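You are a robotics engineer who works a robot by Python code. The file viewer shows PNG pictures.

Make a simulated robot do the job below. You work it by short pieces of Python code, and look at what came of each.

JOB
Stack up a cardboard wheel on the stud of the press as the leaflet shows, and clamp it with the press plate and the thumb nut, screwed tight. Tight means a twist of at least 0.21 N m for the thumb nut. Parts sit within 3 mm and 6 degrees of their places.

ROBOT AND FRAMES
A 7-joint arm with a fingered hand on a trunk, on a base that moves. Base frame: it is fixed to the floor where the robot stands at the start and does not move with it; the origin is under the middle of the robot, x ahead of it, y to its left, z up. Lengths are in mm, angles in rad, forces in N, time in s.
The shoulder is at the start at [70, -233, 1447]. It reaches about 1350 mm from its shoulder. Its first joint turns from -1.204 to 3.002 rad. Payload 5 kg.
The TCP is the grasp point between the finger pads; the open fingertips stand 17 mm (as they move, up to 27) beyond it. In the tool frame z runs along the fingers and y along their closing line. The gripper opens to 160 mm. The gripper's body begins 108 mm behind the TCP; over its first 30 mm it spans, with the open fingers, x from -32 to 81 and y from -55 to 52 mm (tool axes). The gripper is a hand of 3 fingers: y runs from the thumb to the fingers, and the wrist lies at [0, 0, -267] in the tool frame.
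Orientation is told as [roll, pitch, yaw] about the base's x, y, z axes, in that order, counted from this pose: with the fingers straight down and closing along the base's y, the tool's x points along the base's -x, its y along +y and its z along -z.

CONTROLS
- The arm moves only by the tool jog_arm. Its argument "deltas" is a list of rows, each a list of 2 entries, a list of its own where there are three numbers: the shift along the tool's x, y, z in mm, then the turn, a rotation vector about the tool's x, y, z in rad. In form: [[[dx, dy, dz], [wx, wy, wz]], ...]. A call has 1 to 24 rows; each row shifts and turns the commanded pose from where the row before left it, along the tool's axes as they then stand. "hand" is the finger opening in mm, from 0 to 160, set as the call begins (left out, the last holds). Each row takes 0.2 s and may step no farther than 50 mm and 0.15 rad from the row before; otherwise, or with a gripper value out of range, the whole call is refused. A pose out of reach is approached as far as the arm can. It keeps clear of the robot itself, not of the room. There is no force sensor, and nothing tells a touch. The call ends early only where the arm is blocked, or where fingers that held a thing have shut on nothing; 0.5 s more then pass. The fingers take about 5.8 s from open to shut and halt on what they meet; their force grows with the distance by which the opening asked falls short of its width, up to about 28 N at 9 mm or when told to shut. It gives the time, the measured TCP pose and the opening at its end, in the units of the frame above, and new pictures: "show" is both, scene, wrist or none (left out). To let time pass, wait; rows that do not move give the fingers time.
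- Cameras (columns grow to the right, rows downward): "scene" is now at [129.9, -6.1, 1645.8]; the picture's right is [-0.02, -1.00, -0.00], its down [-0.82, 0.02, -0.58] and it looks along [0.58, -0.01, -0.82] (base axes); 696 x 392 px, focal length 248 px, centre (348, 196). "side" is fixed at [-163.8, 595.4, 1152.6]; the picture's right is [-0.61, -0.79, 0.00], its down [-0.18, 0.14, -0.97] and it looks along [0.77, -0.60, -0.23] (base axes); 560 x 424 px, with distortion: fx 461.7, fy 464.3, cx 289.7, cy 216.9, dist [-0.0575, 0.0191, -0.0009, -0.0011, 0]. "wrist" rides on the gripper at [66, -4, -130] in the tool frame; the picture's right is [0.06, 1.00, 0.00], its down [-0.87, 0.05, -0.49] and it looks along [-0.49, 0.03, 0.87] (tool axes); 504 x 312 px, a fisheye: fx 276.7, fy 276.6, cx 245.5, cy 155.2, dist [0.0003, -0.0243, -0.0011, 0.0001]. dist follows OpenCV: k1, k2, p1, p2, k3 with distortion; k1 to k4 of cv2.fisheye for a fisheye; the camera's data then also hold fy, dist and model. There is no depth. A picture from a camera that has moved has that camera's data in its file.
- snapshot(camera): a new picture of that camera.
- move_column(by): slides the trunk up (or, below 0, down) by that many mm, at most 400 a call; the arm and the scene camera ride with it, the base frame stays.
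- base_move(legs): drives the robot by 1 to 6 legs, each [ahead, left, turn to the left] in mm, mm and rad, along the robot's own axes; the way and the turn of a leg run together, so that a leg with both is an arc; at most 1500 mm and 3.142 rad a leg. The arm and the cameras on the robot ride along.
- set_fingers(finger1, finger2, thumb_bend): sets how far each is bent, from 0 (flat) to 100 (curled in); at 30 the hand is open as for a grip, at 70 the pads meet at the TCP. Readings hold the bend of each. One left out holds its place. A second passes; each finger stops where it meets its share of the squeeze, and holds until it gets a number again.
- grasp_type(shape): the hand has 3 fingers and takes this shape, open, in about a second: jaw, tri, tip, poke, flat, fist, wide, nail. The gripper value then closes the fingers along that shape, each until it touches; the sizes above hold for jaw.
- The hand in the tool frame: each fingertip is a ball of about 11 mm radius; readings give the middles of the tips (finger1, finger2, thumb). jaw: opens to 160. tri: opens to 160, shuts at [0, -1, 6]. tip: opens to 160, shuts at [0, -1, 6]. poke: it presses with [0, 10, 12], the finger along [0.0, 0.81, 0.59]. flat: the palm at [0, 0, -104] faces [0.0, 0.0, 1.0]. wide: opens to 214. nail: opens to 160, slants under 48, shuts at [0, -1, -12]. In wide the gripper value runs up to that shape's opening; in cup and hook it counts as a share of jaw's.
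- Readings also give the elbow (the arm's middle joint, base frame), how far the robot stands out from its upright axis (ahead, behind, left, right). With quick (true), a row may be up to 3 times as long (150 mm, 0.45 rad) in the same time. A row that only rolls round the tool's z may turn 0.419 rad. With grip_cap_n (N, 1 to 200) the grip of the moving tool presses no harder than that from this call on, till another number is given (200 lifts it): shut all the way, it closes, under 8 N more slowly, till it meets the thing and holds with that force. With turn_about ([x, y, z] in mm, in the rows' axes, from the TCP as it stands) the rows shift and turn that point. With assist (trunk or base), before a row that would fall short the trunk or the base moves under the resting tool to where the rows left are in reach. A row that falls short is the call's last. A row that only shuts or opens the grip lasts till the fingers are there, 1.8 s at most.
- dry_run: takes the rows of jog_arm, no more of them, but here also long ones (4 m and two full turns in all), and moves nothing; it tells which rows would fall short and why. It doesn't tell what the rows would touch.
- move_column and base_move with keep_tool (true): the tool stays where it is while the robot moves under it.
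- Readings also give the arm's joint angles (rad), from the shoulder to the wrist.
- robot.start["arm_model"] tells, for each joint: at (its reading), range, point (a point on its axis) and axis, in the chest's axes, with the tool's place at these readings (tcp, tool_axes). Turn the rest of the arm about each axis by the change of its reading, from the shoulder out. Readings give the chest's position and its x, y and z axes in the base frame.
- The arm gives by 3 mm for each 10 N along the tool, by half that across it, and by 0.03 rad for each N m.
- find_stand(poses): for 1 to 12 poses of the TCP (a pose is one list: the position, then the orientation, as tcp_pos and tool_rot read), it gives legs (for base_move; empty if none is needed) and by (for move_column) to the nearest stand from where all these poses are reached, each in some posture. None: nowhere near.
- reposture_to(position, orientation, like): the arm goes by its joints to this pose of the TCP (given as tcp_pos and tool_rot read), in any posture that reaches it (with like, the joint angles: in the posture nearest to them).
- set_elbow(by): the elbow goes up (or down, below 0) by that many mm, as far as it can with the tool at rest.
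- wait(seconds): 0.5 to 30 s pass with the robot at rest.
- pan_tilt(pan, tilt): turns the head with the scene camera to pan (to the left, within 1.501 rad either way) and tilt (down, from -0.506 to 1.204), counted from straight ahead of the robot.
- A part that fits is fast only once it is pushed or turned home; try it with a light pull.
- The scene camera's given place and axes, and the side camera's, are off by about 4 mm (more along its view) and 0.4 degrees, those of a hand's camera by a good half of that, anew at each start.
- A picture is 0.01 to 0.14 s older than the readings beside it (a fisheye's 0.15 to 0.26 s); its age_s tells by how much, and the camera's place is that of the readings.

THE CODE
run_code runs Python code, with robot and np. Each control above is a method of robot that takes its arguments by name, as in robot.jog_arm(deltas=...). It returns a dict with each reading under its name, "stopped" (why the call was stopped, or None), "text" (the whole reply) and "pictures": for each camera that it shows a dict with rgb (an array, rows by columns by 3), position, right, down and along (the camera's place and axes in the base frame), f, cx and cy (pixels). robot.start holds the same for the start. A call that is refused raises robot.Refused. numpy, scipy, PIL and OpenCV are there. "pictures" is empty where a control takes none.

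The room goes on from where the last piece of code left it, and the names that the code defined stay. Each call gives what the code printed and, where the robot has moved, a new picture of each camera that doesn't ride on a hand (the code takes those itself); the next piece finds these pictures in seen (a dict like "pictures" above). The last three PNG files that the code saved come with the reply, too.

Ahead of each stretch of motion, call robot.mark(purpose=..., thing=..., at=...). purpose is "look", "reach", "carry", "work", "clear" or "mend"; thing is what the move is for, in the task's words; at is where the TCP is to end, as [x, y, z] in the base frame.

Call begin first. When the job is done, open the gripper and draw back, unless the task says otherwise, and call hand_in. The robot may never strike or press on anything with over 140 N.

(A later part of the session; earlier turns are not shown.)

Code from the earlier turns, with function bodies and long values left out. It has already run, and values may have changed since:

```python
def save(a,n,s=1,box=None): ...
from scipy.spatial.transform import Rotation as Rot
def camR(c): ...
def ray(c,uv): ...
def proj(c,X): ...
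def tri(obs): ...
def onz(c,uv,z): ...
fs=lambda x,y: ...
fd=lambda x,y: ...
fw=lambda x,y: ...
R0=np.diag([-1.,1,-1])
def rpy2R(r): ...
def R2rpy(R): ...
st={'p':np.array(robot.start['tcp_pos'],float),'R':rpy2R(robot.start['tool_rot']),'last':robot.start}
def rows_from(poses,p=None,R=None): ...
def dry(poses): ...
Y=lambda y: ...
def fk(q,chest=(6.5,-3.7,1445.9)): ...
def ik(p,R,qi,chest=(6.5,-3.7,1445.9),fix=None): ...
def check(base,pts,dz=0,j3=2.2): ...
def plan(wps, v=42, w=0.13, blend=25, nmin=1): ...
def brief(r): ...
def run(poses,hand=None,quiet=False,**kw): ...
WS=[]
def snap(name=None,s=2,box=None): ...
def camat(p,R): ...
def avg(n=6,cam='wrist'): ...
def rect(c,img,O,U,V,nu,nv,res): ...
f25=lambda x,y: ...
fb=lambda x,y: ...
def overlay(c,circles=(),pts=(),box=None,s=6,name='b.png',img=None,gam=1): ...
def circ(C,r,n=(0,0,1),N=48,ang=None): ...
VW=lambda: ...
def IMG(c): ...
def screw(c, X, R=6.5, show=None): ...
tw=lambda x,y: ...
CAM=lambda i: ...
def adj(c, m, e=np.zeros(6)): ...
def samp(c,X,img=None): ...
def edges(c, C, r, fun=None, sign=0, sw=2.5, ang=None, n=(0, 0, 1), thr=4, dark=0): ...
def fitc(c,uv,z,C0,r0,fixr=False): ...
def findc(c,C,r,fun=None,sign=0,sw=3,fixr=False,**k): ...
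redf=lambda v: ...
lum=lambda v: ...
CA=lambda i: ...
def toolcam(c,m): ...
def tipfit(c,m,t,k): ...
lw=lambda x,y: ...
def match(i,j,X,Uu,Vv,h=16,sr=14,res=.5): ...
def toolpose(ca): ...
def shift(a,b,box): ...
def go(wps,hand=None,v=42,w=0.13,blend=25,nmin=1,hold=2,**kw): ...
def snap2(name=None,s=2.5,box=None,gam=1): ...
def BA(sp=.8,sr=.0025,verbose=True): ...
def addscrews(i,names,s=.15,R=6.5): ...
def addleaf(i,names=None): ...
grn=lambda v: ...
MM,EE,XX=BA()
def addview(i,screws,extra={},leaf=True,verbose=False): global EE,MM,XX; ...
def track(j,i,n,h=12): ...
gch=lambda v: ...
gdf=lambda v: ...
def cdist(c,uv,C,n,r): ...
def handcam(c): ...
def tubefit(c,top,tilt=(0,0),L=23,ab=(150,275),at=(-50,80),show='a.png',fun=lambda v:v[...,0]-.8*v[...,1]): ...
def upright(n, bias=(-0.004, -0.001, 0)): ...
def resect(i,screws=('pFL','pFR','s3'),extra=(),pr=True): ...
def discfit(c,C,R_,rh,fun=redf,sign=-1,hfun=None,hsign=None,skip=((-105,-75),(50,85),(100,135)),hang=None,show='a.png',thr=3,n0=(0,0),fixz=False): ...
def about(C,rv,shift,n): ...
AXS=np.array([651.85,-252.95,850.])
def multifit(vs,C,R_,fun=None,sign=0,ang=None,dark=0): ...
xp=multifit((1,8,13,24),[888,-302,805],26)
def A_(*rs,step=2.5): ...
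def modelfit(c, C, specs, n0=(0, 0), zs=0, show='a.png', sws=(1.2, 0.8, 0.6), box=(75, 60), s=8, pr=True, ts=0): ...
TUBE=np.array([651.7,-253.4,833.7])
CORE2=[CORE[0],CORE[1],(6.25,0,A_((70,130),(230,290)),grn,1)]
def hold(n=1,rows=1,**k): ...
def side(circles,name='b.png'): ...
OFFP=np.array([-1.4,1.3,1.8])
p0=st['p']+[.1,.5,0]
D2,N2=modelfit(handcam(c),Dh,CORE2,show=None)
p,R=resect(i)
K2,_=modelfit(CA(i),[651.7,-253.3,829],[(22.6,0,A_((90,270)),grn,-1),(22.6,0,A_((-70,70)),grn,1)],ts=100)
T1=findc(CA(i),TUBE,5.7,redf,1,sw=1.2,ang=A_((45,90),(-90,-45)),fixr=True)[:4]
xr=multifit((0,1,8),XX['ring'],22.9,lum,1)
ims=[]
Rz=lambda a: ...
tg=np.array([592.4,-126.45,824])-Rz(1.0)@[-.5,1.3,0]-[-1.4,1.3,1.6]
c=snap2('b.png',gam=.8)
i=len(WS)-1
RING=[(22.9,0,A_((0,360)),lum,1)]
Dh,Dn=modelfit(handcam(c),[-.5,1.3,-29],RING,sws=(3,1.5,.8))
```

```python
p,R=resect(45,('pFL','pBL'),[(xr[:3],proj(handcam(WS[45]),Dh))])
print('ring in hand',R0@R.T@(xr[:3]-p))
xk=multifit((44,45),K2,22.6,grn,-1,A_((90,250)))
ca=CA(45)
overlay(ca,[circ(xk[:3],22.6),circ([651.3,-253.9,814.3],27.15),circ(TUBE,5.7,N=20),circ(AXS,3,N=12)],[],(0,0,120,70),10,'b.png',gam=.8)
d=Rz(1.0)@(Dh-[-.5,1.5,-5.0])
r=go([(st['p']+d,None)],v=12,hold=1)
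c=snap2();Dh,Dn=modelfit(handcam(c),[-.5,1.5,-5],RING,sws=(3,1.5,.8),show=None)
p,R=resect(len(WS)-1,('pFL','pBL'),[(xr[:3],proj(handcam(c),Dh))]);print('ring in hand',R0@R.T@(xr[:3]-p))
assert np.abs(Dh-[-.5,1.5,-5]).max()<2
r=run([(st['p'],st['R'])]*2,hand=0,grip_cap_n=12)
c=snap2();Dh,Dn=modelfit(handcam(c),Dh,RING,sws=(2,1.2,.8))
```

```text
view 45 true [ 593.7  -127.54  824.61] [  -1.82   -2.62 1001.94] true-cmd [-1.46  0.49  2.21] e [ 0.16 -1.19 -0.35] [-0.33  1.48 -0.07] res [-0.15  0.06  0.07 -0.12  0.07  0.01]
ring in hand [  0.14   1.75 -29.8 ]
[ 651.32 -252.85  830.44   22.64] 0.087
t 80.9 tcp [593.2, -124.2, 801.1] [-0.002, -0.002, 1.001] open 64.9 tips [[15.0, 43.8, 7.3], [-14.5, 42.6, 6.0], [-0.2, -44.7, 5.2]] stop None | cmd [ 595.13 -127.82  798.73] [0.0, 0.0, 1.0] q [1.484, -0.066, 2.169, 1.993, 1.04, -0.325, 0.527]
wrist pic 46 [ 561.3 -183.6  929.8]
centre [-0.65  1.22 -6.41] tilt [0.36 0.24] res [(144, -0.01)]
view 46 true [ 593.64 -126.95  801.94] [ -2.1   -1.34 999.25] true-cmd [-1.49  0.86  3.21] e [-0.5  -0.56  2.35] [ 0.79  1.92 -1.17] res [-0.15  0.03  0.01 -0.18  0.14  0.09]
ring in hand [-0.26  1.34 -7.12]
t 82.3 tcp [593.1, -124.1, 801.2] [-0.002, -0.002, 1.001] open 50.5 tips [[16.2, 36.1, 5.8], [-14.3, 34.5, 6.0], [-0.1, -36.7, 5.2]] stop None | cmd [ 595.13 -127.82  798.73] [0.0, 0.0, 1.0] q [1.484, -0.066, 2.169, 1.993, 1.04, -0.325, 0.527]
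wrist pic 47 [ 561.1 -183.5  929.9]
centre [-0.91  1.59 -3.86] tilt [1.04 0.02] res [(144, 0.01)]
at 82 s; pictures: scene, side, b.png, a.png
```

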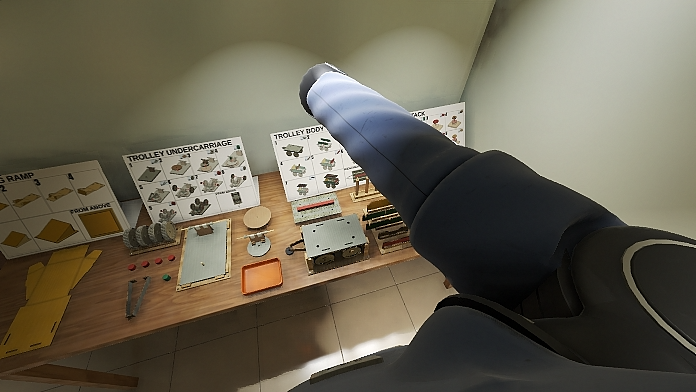

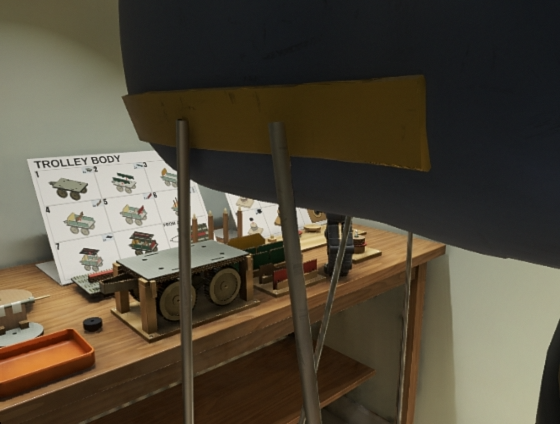

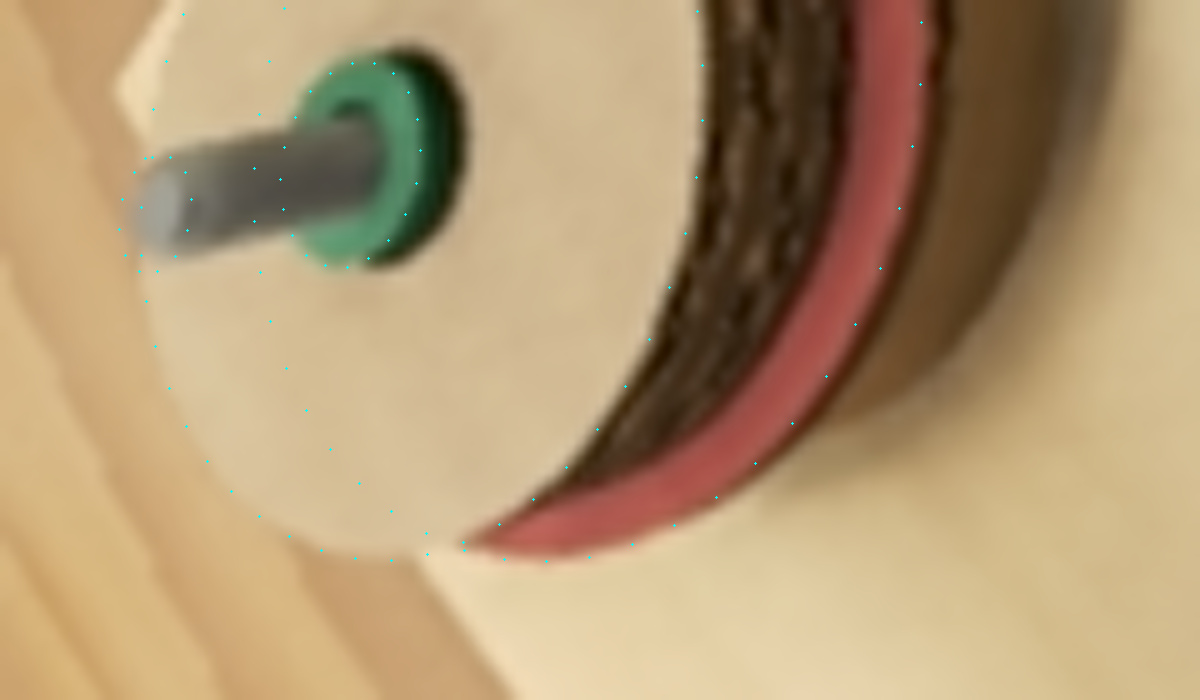

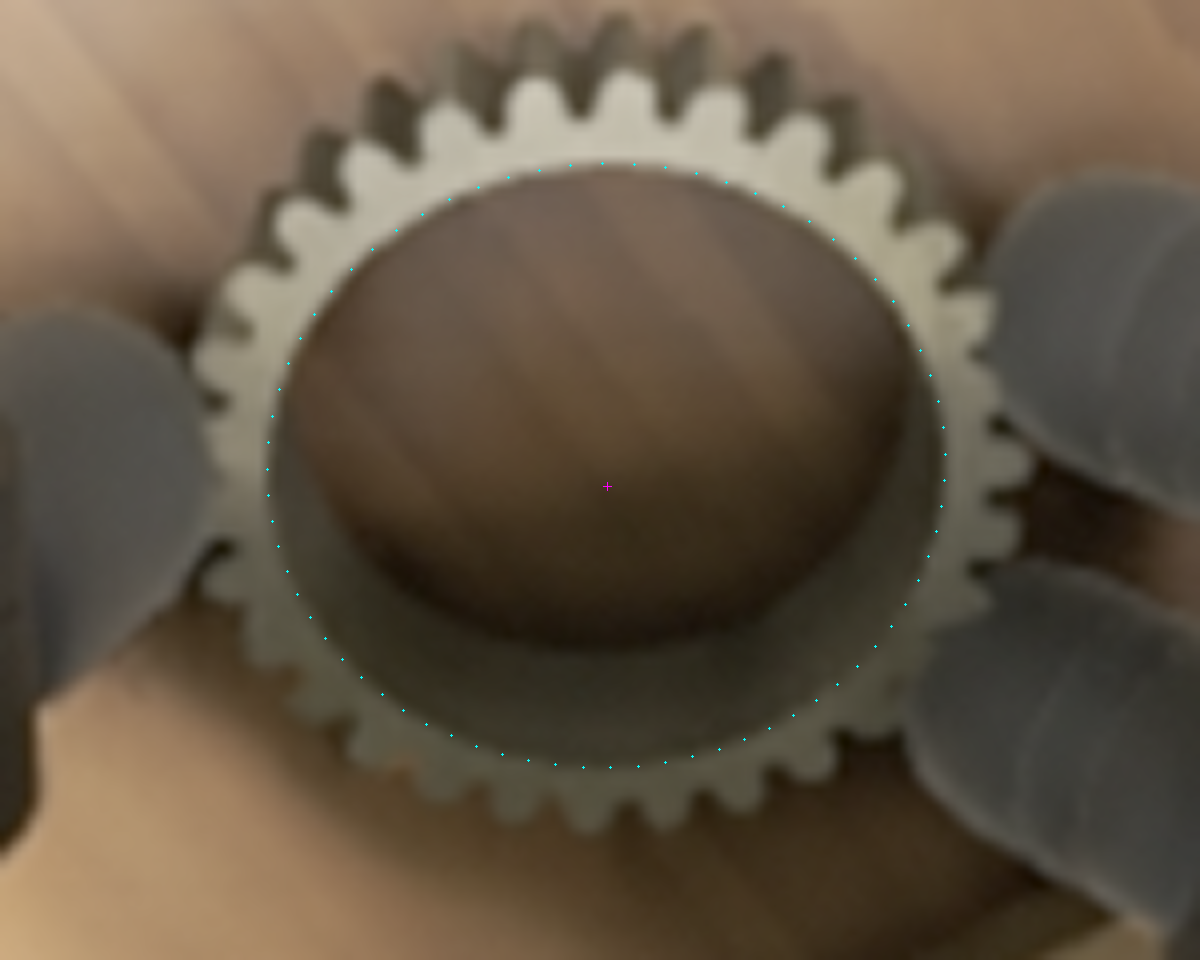

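```python
RING=[(23.05,0,A_((0,360)),lum,1)]
Dh,Dn=modelfit(handcam(WS[47]),Dh,RING,show=None)
AXS=np.array([651.95,-252.9,849.5])
robot.mark(purpose='carry',thing='tread ring',at=[652,-254.5,835])
KC=np.array([651.35,-253.0,830.5]);Bh=Dh-[0,0,15.5]
Rc=rpy2R([.001,-.004,0])
tg=KC+[0,0,3]-Bh-OFFP
r=go([(st['p']+[0,0,60],None),(tg+[-22,50,36],Y(.25)),(tg+[0,0,30],Rc),(tg,Rc)],v=26,blend=10)
c=snap2();i=len(WS)-1;p,R=resect(i)
Dh,Dn=modelfit(handcam(c),Dh,[(23.05,0,A_((0,360)),lambda v:v[...,2],1)]);print('ring-core',p+R@R0@(Dh-15.5*Dn)-KC,np.degrees(R@R0@Dn)[:2])
```

```text
centre [-0.48  1.64 -4.73] tilt [1.04 0.02] res [(144, 0.01)]
t 85.6 tcp [651.4, -254.3, 852.7] [0.003, -0.006, 0.001] open 50.5 tips [[16.2, 36.1, 5.8], [-14.3, 34.5, 6.0], [-0.1, -36.7, 5.2]] stop None | cmd [ 653.23 -255.94  851.93] [0.001, -0.004, -0.0] q [1.611, 0.176, 2.135, 1.824, 1.007, -0.108, 1.433]
wrist pic 48 [ 586.4 -257.5  982.5]
view 48 true [ 652.32 -253.7   853.28] [ 2.78 -4.28  1.86] true-cmd [-0.91  2.24  1.35] e [-0.32 -0.28  0.78] [1.95 1.24 1.44] res [-0.05  0.05 -0.   -0.01  0.1  -0.07]
centre [-0.29  1.89 -4.99] tilt [1.19 0.33] res [(137, -0.0)]
ring-core [0.44 1.15 2.3 ] [0.95 0.17]
at 86 s; pictures: scene, side, a.png
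```

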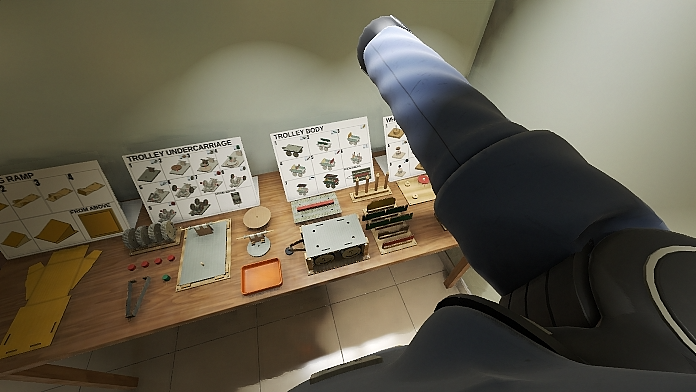

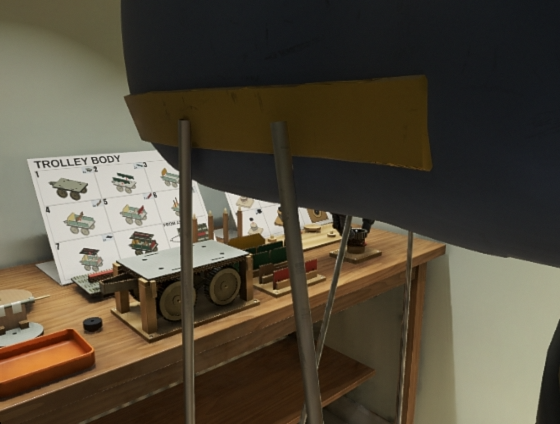

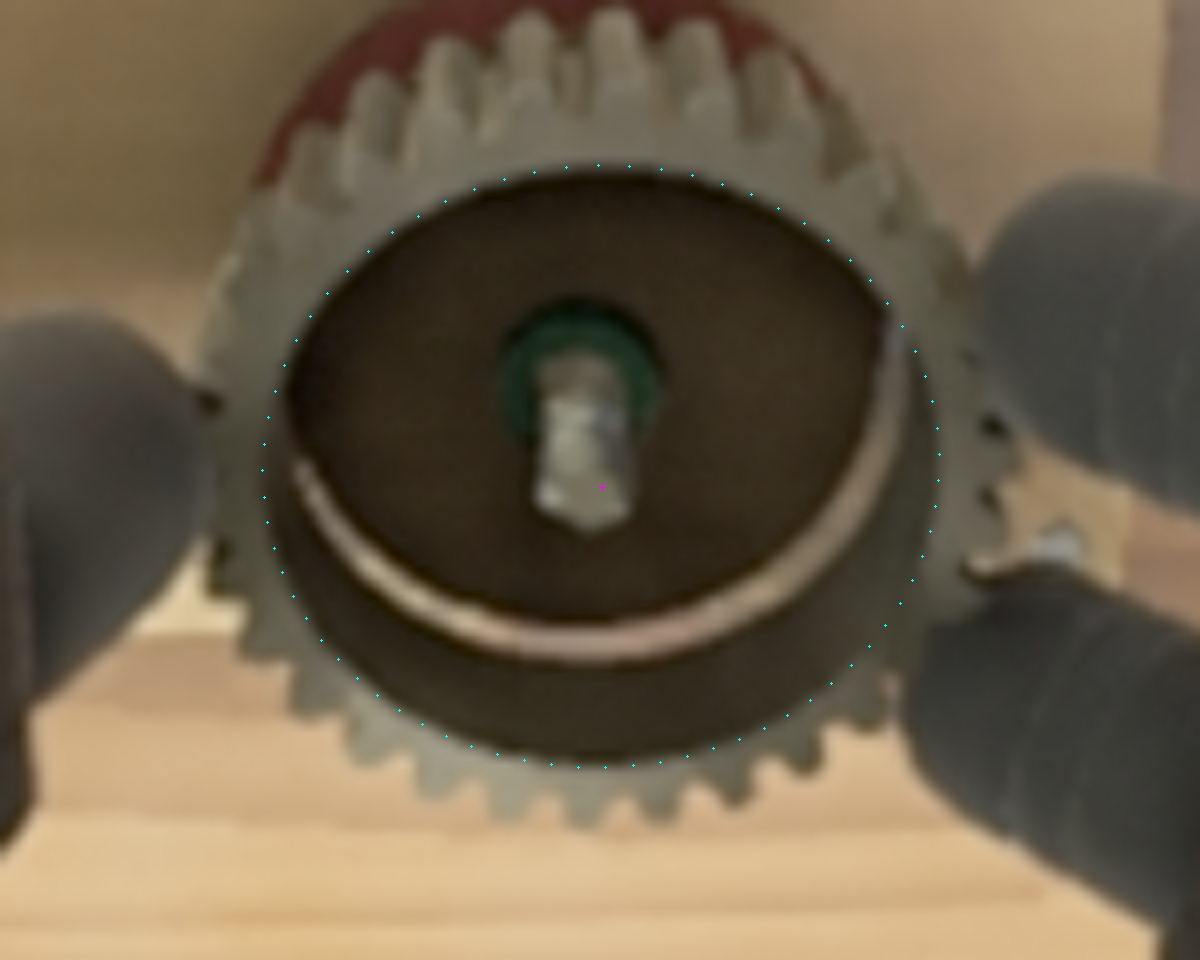

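```python
Dh=np.array([-.35,1.85,-4.9]);Dn=np.array([.014,.003,1]);Bh=Dh-15.5*Dn
RING2=[(23.05,0,A_((0,360)),lambda v:v[...,2],1)]
Rc=rpy2R([.001,-.010,0])
r=run([(st['p']+[-.35,-.8,-1.7],Rc)]*3)
c=snap2();i=len(WS)-1;p,R=resect(i)
modelfit(handcam(c),Dh,RING2);print('ring-core',p+R@R0@Bh-KC)
```

```text
t 86.3 tcp [650.9, -254.0, 852.2] [0.003, -0.006, 0.001] open 50.5 tips [[16.2, 36.1, 5.8], [-14.3, 34.5, 6.0], [-0.1, -36.7, 5.2]] stop None | cmd [ 652.88 -256.74  850.23] [0.001, -0.01, 0.0] q [1.609, 0.176, 2.135, 1.824, 1.005, -0.11, 1.433]
wrist pic 49 [ 586.1 -257.7  981.9]
view 49 true [ 651.96 -254.57  851.83] [ 0.81 -4.32  1.85] true-cmd [-0.92  2.17  1.6 ] e [-0.4  -0.7  -0.06] [1.29 1.53 0.38] res [-0.12  0.07  0.05 -0.05  0.09 -0.06]
centre [-0.31  1.87 -4.96] tilt [1.25 0.23] res [(144, -0.01)]
ring-core [0.13 0.25 0.93]
at 86 s; pictures: scene, side, a.png
```

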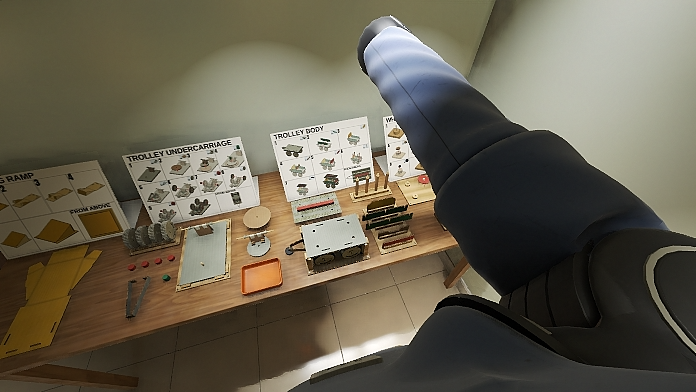

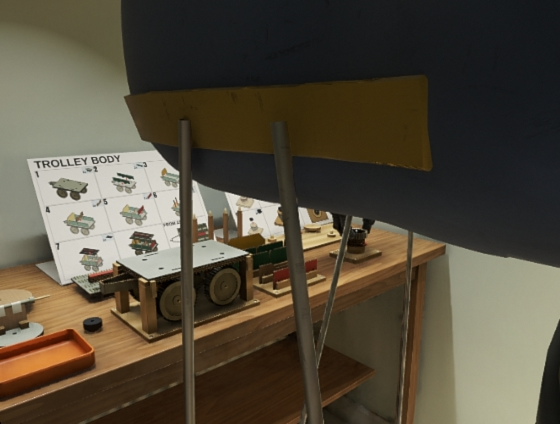

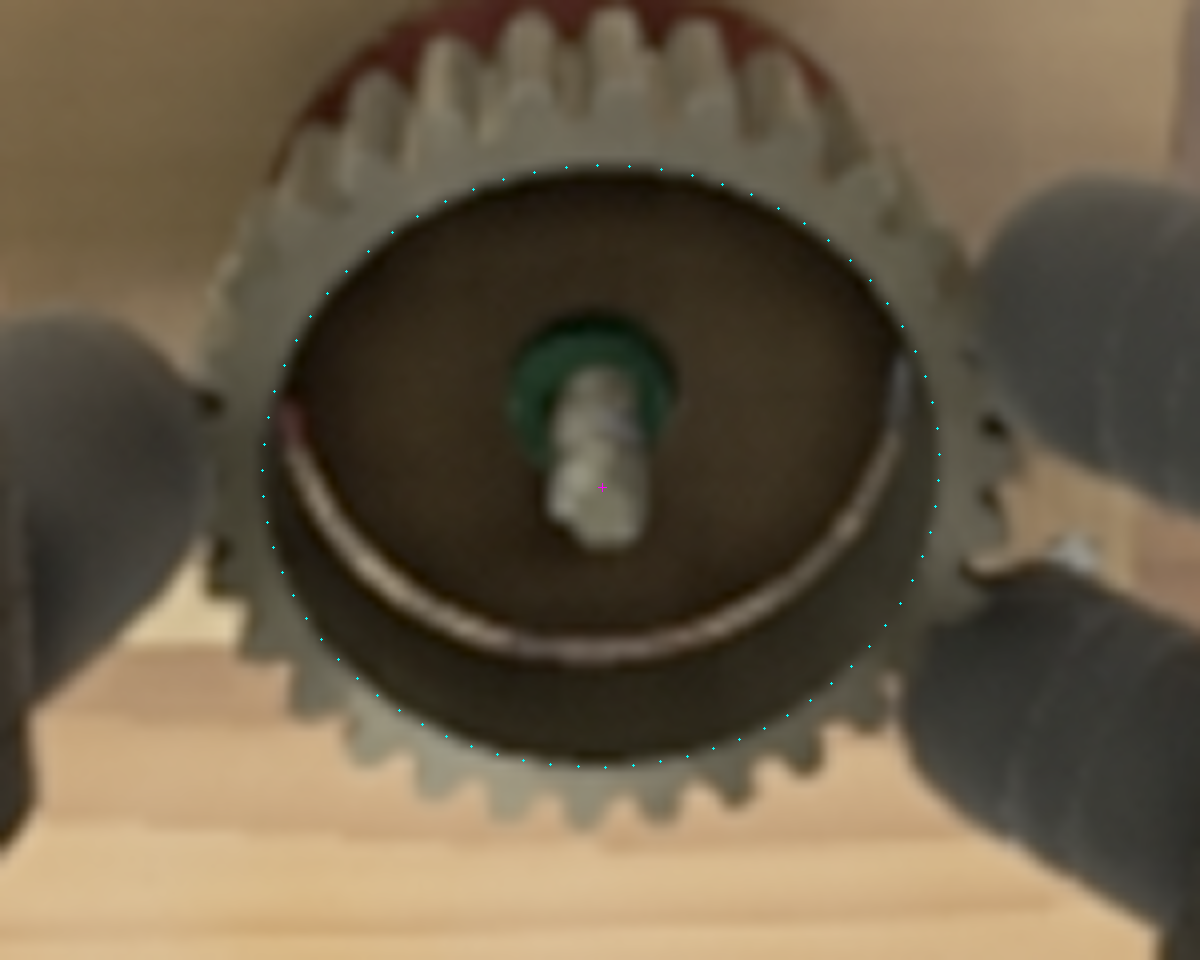

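```python
p0=st['p']+[0,0,0]
r=run([(p0-[0,0,z],st['R']) for z in (.8,2.2,4,5.5,5.5)])
c=snap2();i=len(WS)-1;p,R=resect(i)
modelfit(handcam(c),Dh,RING2,sws=(2,1.2,.7));print('ring-core',p+R@R0@Bh-KC)
```

```text
t 87.4 tcp [650.5, -255.6, 845.8] [0.003, -0.006, 0.001] open 50.5 tips [[16.2, 36.1, 5.8], [-14.3, 34.5, 6.0], [-0.1, -36.7, 5.2]] stop None | cmd [ 652.88 -256.74  844.73] [0.001, -0.01, 0.0] q [1.602, 0.18, 2.142, 1.817, 1.002, -0.113, 1.436]
wrist pic 50 [ 584.6 -258.6  975.7]
view 50 true [ 651.69 -254.85  847.26] [ 2.07 -6.02  1.82] true-cmd [-1.19  1.89  2.53] e [ 0.61 -0.24  1.45] [ 1.3  -0.53  0.47] res [ 0.02  0.06 -0.05  0.    0.04 -0.04]
centre [-0.31  1.86 -5.01] tilt [1.14 0.13] res [(144, -0.01)]
ring-core [-0.11 -0.   -3.64]
at 87 s; pictures: scene, side, a.png
```

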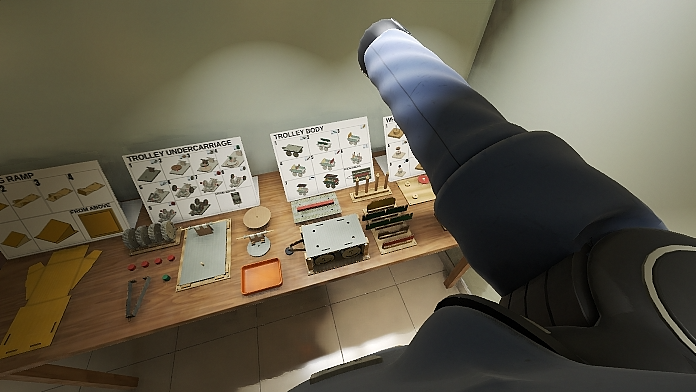

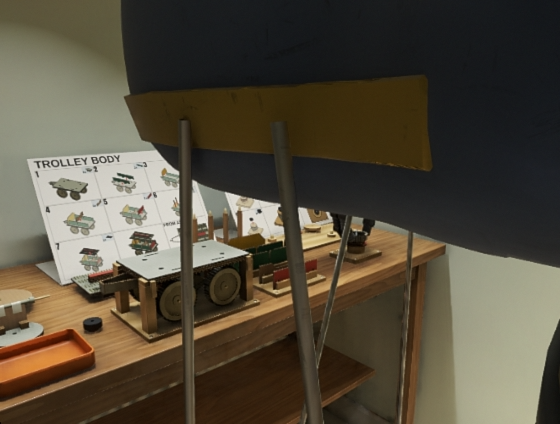

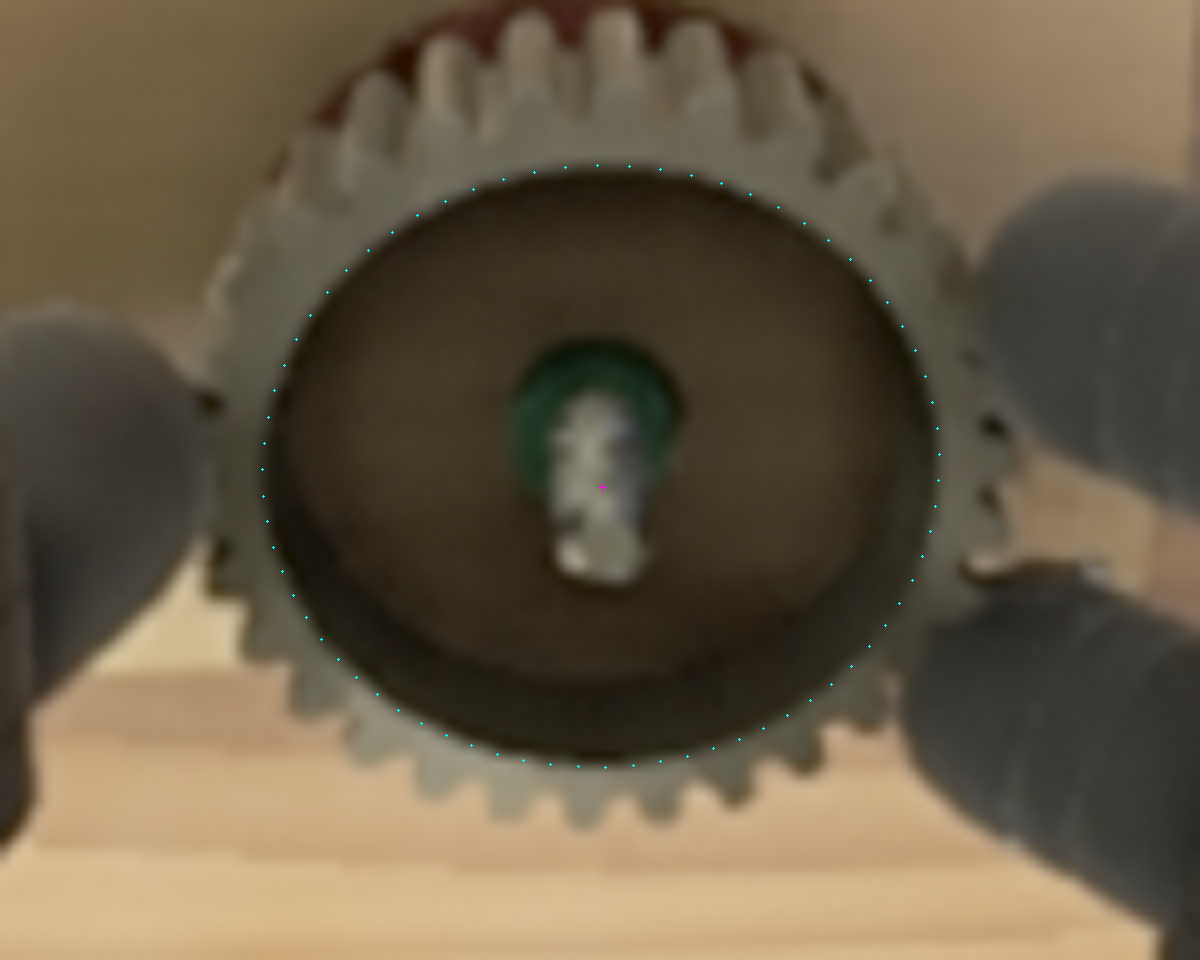

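```python
p0=st['p']+[.2,-.25,0]
r=run([(p0-[0,0,z],st['R']) for z in (1.5,3.2,5,7,7)])
c=snap2();i=len(WS)-1;p,R=resect(i)
D2,N2=modelfit(handcam(c),Dh,RING2,sws=(2,1.2,.7));print('ring-core',p+R@R0@Bh-KC)
if abs(D2[2]+5)<.4 and np.abs(np.degrees(N2[:2])-[1.15,.2]).max()<.8 and (p-st['p'])[2]<3.2:
    p0=st['p']+[.1,.1,0]
    r=run([(p0-[0,0,z],st['R']) for z in (2,4,5.2,5.2)])
    c=snap2();i=len(WS)-1;p,R=resect(i)
    D2,N2=modelfit(handcam(c),Dh,RING2,sws=(2,1.2,.7));print('ring top',p+R@R0@D2)
```

```text
t 88.6 tcp [652.4, -254.2, 839.8] [-0.001, -0.013, 0.001] open 50.5 tips [[16.2, 36.1, 5.8], [-14.3, 34.5, 6.0], [-0.1, -36.7, 5.2]] stop None | cmd [ 653.08 -256.99  837.73] [0.001, -0.01, 0.0] q [1.593, 0.182, 2.149, 1.812, 0.997, -0.129, 1.44]
wrist pic 51 [ 584.1 -257.2  968.8]
view 51 true [ 651.08 -254.93  839.77] [  3.19 -10.63   1.45] true-cmd [-1.99  2.06  2.05] e [-0.09 -1.84  0.55] [3.18 1.44 1.12] res [-0.28 -0.08  0.08  0.06  0.27  0.  ]
centre [-0.57  1.78 -4.6 ] tilt [1.35 0.12] res [(144, -0.01)]
ring-core [ -0.62  -0.06 -11.12]
t 89.4 tcp [652.4, -253.5, 835.6] [0.0, -0.014, 0.0] open 50.5 tips [[16.2, 36.1, 5.8], [-14.3, 34.5, 6.0], [-0.4, -37.1, 5.3]] stop None | cmd [ 653.18 -256.89  832.53] [0.001, -0.01, 0.0] q [1.588, 0.183, 2.154, 1.806, 0.995, -0.133, 1.443]
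wrist pic 52 [ 583.3 -258.   964.5]
view 52 true [ 651.99 -255.1   835.2 ] [  2.46 -14.48   1.23] true-cmd [-1.19  1.8   2.67] e [ 1.11 -1.1   0.02] [ 1.79 -0.24  0.02] res [-0.18 -0.11  0.07  0.09  0.12  0.06]
centre [-0.95  1.77 -3.66] tilt [0.68 0.02] res [(144, 0.0)]
ring top [ 651.09 -253.32  831.53]
at 90 s; pictures: scene, side, a.png
```

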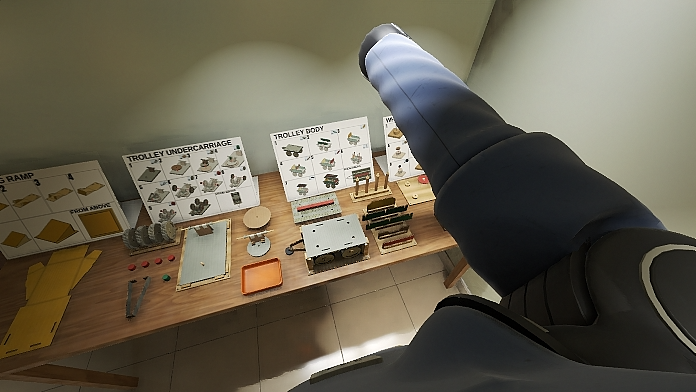

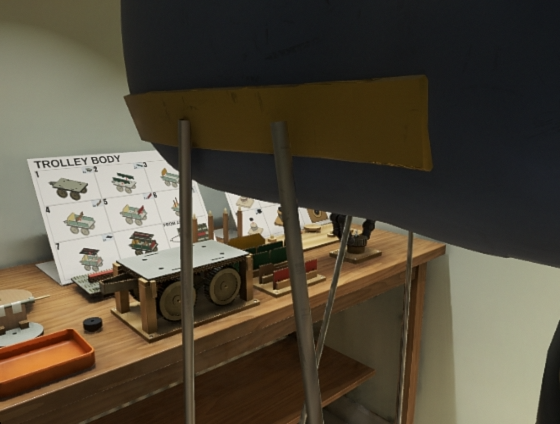

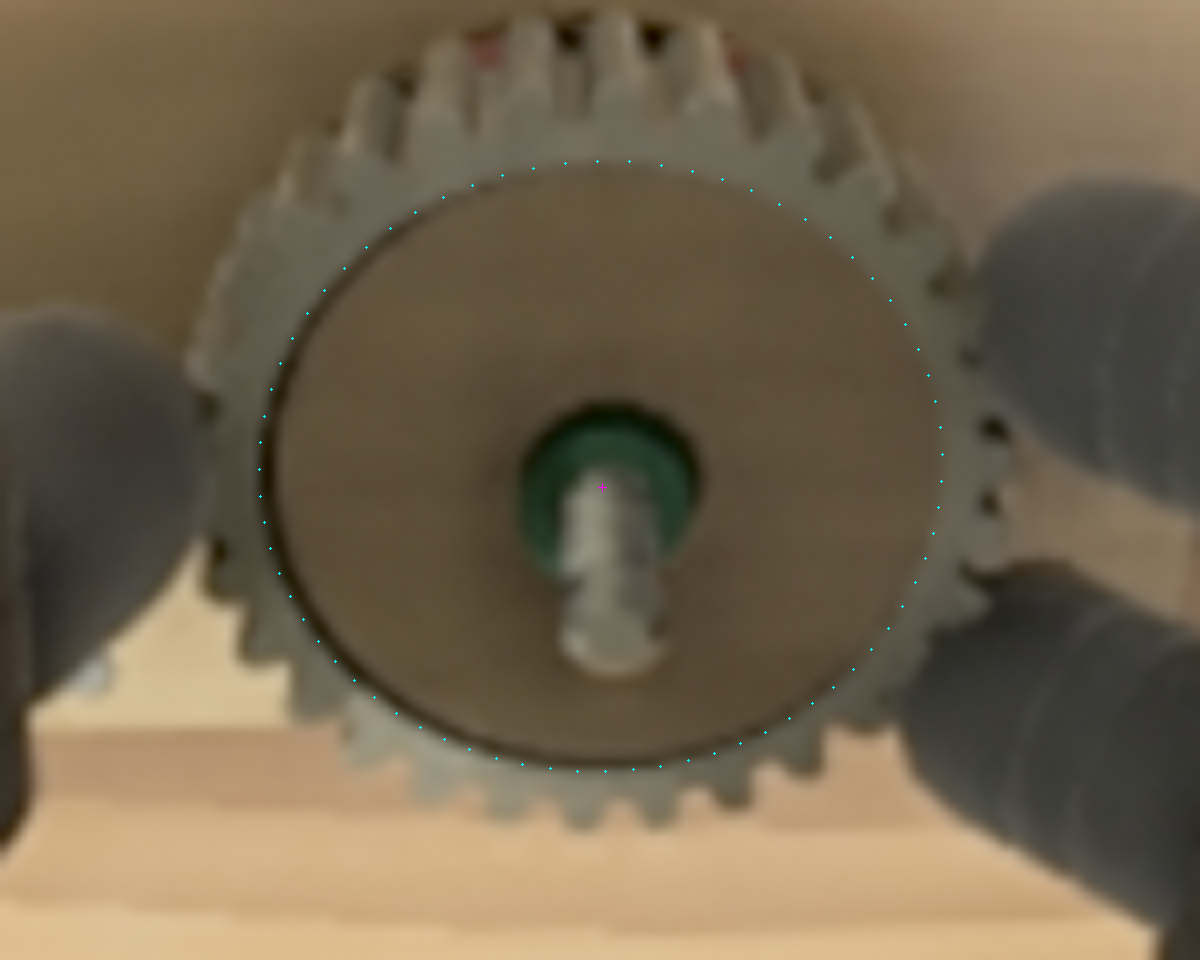

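```python
robot.mark(purpose='clear',thing='tread ring',at=[652,-255,835])
r=run([(st['p'],st['R'])]*1,hand=64)
c=snap2();i=len(WS)-1;p,R=resect(i);iR=i
modelfit(CA(i),[651.3,-253.2,830.5],RING2,ts=100,show=None)
T1=findc(CA(i),[652,-253,833.5],5.7,redf,1,sw=1.2,ang=A_((45,90),(-90,-45)),fixr=True)[:4];print(T1)
T2=findc(CA(i),[652,-253,833.5],5.7,grn,-1,sw=1.0,ang=A_((110,250)),fixr=True,thr=1.5)[:4];print(T2)
overlay(CA(i),[circ(T1[0],5.7,N=24),circ(AXS,3,N=12)],[],(220,115,285,190),13,'b.png',gam=.5);
robot.mark(purpose='reach',thing='second red disc',at=[880.5,-220.5,807.8])
tg=np.array([879.8,-220.2,829])-Rz(.6)@[-.5,.7,0]-[-1.4,1.6,1.6]
r=go([(st['p']+[0,0,46],None),(tg+[-40,-6,36],Y(.55)),(tg,Y(.6))],hand=60,v=38,blend=15)
c=snap2('c.png',2,gam=.8)
REDM=[(27.15,0,A_((0,360)),redf,-1),(6.25,0,A_((80,280)),redf,1)]
Dh,Dn=modelfit(handcam(c),[-.5,.7,-29],REDM,sws=(3,1.5,.8))
```

```text
t 90.7 tcp [652.2, -254.2, 834.5] [0.0, -0.012, 0.001] open 64.0 tips [[15.1, 42.2, 6.2], [-15.6, 41.4, 5.9], [-0.3, -43.9, 5.3]] stop None | cmd [ 653.18 -256.89  832.53] [0.001, -0.01, 0.0] q [1.587, 0.185, 2.154, 1.805, 0.993, -0.133, 1.443]
wrist pic 53 [ 585.3 -258.7  963. ]
view 53 true [ 651.94 -254.82  833.69] [  2.24 -12.15   1.13] true-cmd [-1.24  2.08  1.16] e [-0.63 -0.08  0.17] [2.95 1.89 1.48] res [-0.1  -0.02  0.05  0.02  0.12 -0.03]
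centre [ 651.11 -253.06  831.37] tilt [ 0.05 -0.09] res [(144, 0.0)]
(array([ 652.4 , -252.94,  833.5 ]), np.float64(5.7), 32, 0.07256532918158909)
(array([ 651.52, -252.88,  833.5 ]), np.float64(5.7), 53, 0.06279894857302848)
t 93.2 tcp [879.8, -219.5, 828.2] [0.001, -0.001, 0.6] open 59.6 tips [[14.6, 40.3, 6.1], [-15.2, 41.0, 6.9], [-0.2, -42.5, 5.0]] stop None | cmd [ 882.01 -222.1   827.4 ] [0.0, 0.0, 0.6] q [1.532, 0.176, 2.119, 1.274, 1.037, 0.11, 1.304]
wrist pic 54 [ 827.9 -260.   957.9]
centre [ -0.29   0.87 -29.1 ] tilt [-0.03  0.51] res [(144, 0.0), (80, 0.02)]
at 93 s; pictures: scene, side, b.png, c.png, a.png
```

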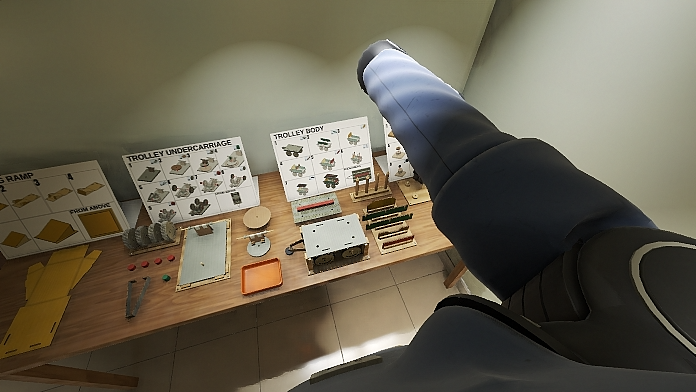

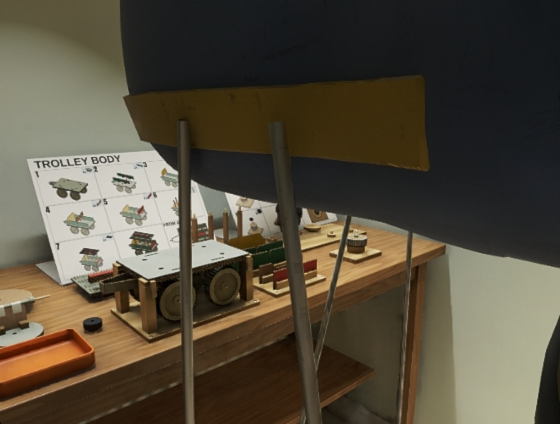

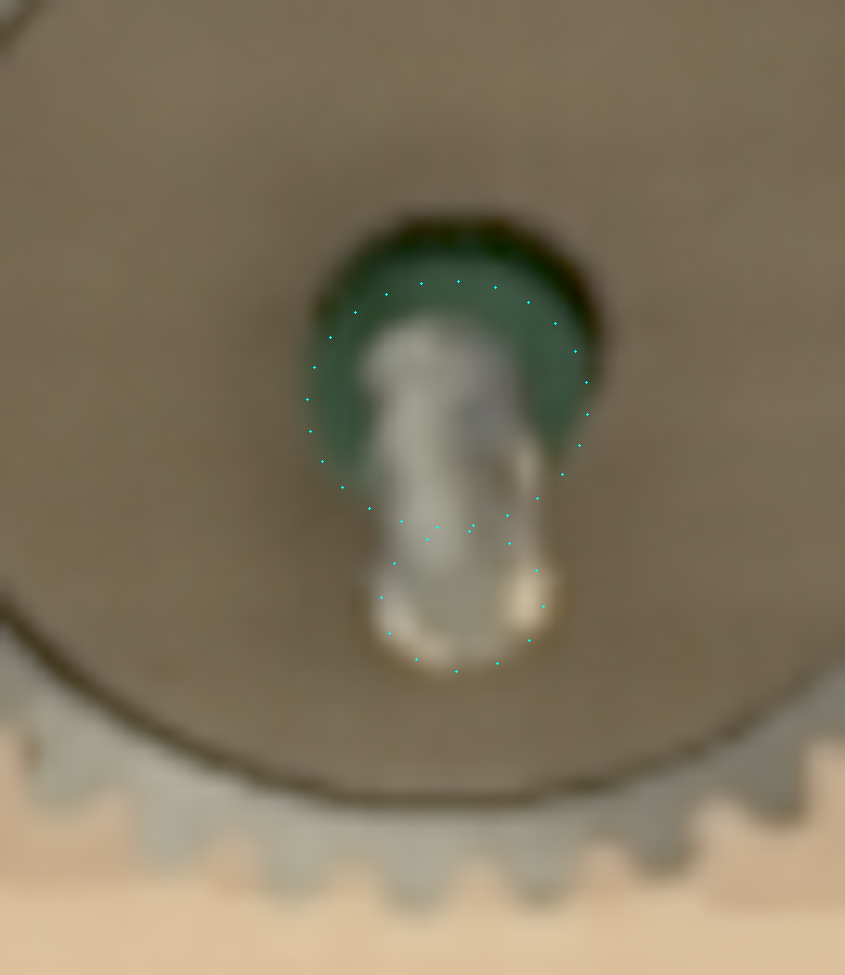

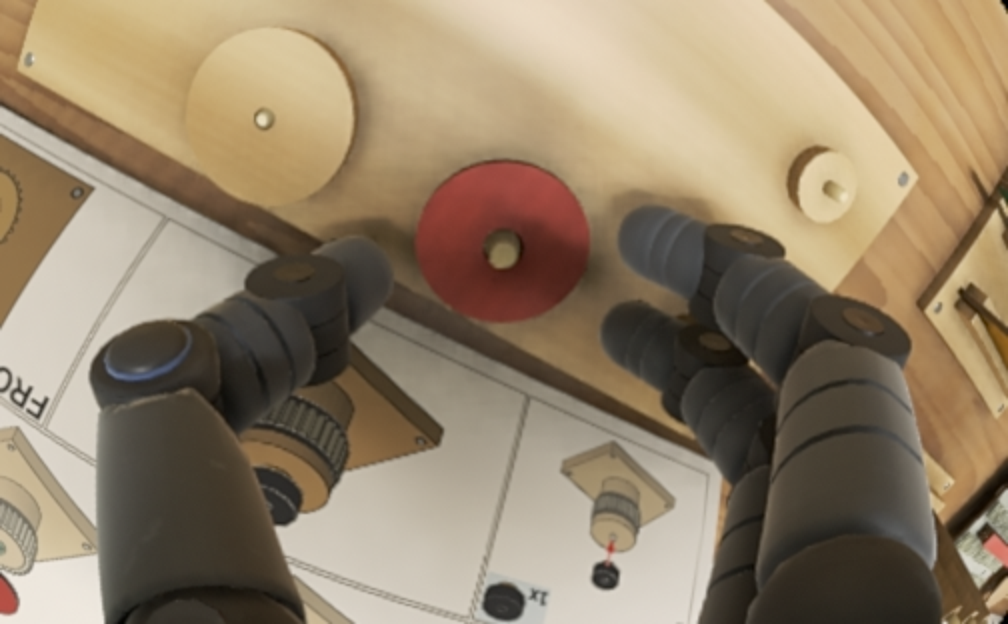

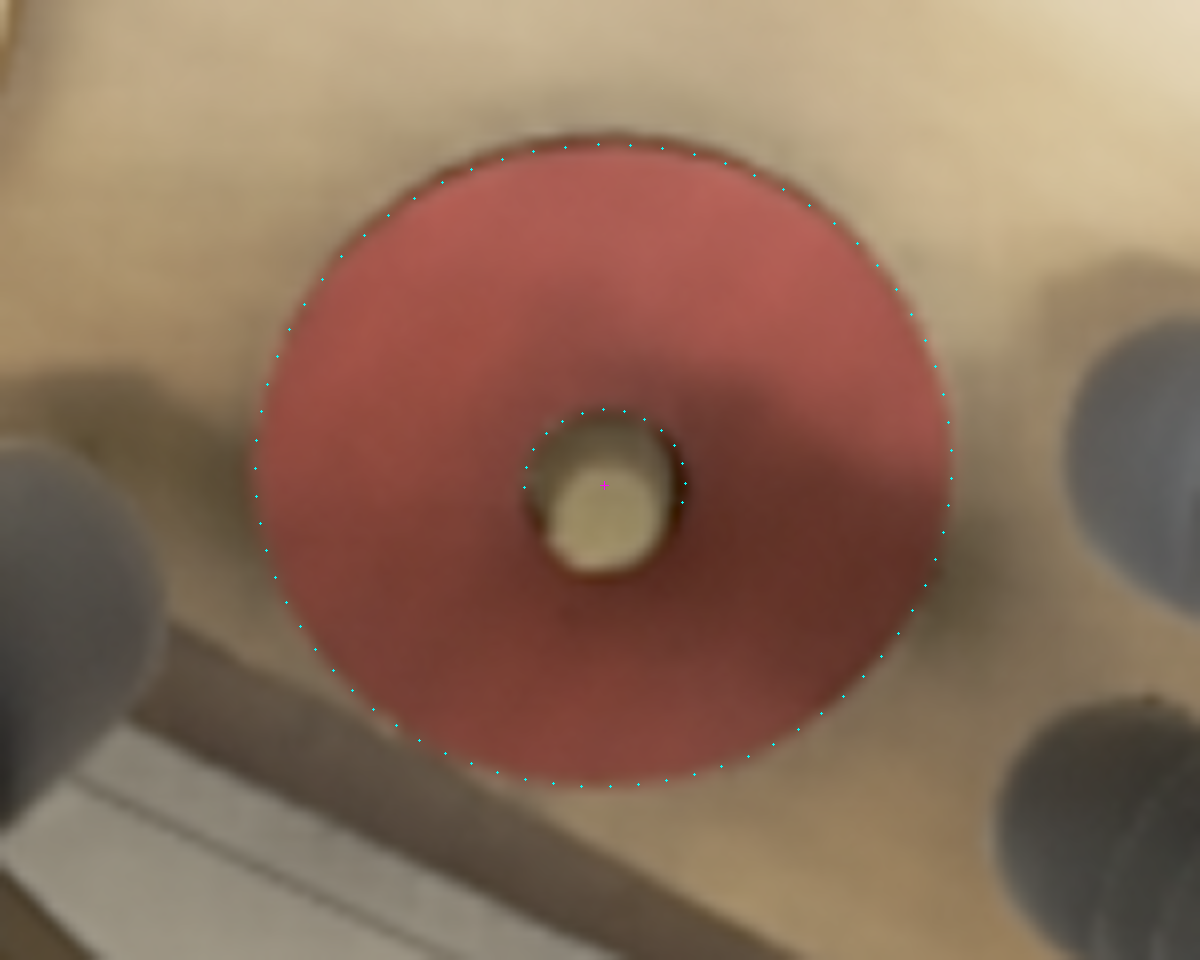

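```python
TUBE=np.array([651.8,-252.9,833.5])
d=Rz(.6)@(Dh-[-.3,1.0,-7.3])
r=go([(st['p']+d,None)],v=12,hold=1)
c=snap2();Dh,Dn=modelfit(handcam(c),[-.3,1,-7.3],REDM,sws=(2.5,1.2,.7),show=None)
assert np.abs(Dh-[-.3,1,-7.5]).max()<1.3
r=run([(st['p'],st['R'])]*2,hand=0,grip_cap_n=10)
REDH=[(27.15,0,A_((-75,48),(85,100),(135,255)),redf,-1),(6.25,0,A_((80,280)),redf,1)]
c=snap2();Dh,Dn=modelfit(handcam(c),Dh,REDH,sws=(2,1.2,.7),show='b.png')
robot.mark(purpose='carry',thing='second red disc',at=[652.3,-254,842])
r=go([(st['p']+[0,0,22],None)],v=10,hold=1)
c=snap2();Dh,Dn=modelfit(handcam(c),Dh,REDH,sws=(2,1.2,.7))
```

```text
t 94.3 tcp [879.2, -217.9, 807.6] [0.003, -0.002, 0.598] open 59.6 tips [[14.6, 40.3, 6.1], [-15.2, 41.0, 6.9], [-0.2, -42.5, 5.0]] stop None | cmd [ 882.09 -222.19  805.6 ] [0.0, 0.0, 0.6] q [1.506, 0.185, 2.136, 1.248, 1.023, 0.099, 1.318]
wrist pic 55 [ 828.1 -260.1  938. ]
centre [-0.76  0.67 -9.81] tilt [0.44 0.43] res [(144, -0.0), (80, -0.0)]
Traceback (most recent call last):
  File "code72", line 6, in <module>
    assert np.abs(Dh-[-.3,1,-7.5]).max()<1.3
           ^^^^^^^^^^^^^^^^^^^^^^^^^^^^^^^^^
AssertionError
at 94 s; pictures: scene, side
```

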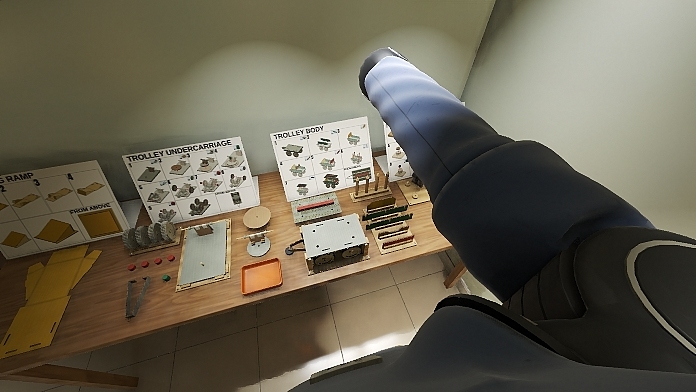

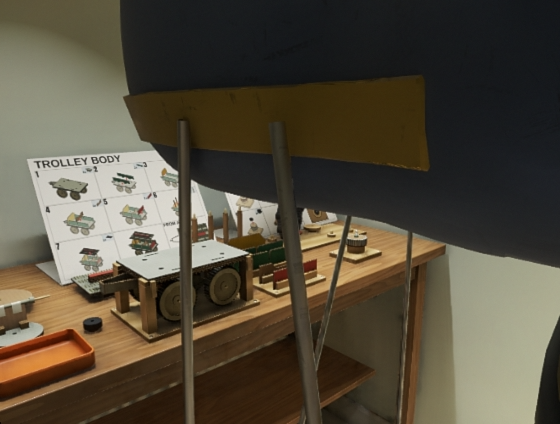

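```python
for j in (54,55):
    hc=handcam(WS[j]);D,_=modelfit(hc,[-.5,.8,-29 if j==54 else -9],REDM,sws=(2,1.2,.7),show=None)
    modelfit(hc,D,[(27.15,0,A_((0,360)),lambda v:100*(v[...,0]-v[...,1])/(v[...,0]+v[...,1]),-1)],show=None)
    sc=[n for n in('tFL','tBR') if 8<proj(CA(j),XX[n])[0]<496]
    p,R=resect(j,sc,[(XX['RL'],proj(hc,D)),(xp[:3],proj(CA(j),findc(CA(j),xp[:3],3.5,lum,1,sw=1.5)[0]))]);print(sc,'disc in hand',R0@R.T@(XX['RL']-p))
for j in (13,14): modelfit(handcam(WS[j]),[-.4,2.8 if j==13 else 1.6,-27.5 if j==13 else -6.6],[(27.15,0,A_((0,360)),lambda v:100*(v[...,0]-v[...,1])/(v[...,0]+v[...,1]),-1)],show=None)
save(255*(WS[55]['avg']/255)**.8,'a.png',2.5)
```

```text
centre [ -0.29   0.87 -29.1 ] tilt [-0.03  0.51] res [(144, 0.0), (80, 0.02)]
centre [ -0.47   0.81 -29.85] tilt [-1.56  0.24] res [(142, -0.0)]
view 54 true [ 880.82 -220.36  828.25] [  0.91  -1.13 597.15] true-cmd [-1.19  1.74  0.85] e [ 0.56 -0.46  0.57] [ 0.94  1.17 -0.4 ] res [ 0.16  0.21 -0.15  0.16 -0.25 -0.46  0.22  0.02]
['tFL', 'tBR'] disc in hand [ -0.82   0.67 -28.54]
centre [-0.76  0.67 -9.81] tilt [0.44 0.43] res [(144, -0.0), (80, -0.0)]
centre [ -1.05   0.54 -10.57] tilt [-0.94 -0.26] res [(117, 0.01)]
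view 55 true [ 881.12 -220.09  808.85] [  4.69  -1.02 595.93] true-cmd [-0.97  2.1   3.26] e [ 0.9  -0.43  1.06] [ 2.06  1.27 -0.52] res [ 0.1   0.1  -0.04 -0.2  -0.03  0.12]
['tFL'] disc in hand [-1.2   0.6  -9.15]
centre [ -0.94   2.65 -27.67] tilt [-2.64 -0.3 ] res [(140, 0.0)]
centre [-1.68  1.55 -4.89] tilt [0.11 0.49] res [(126, -0.01)]
at 94 s; pictures: a.png
```

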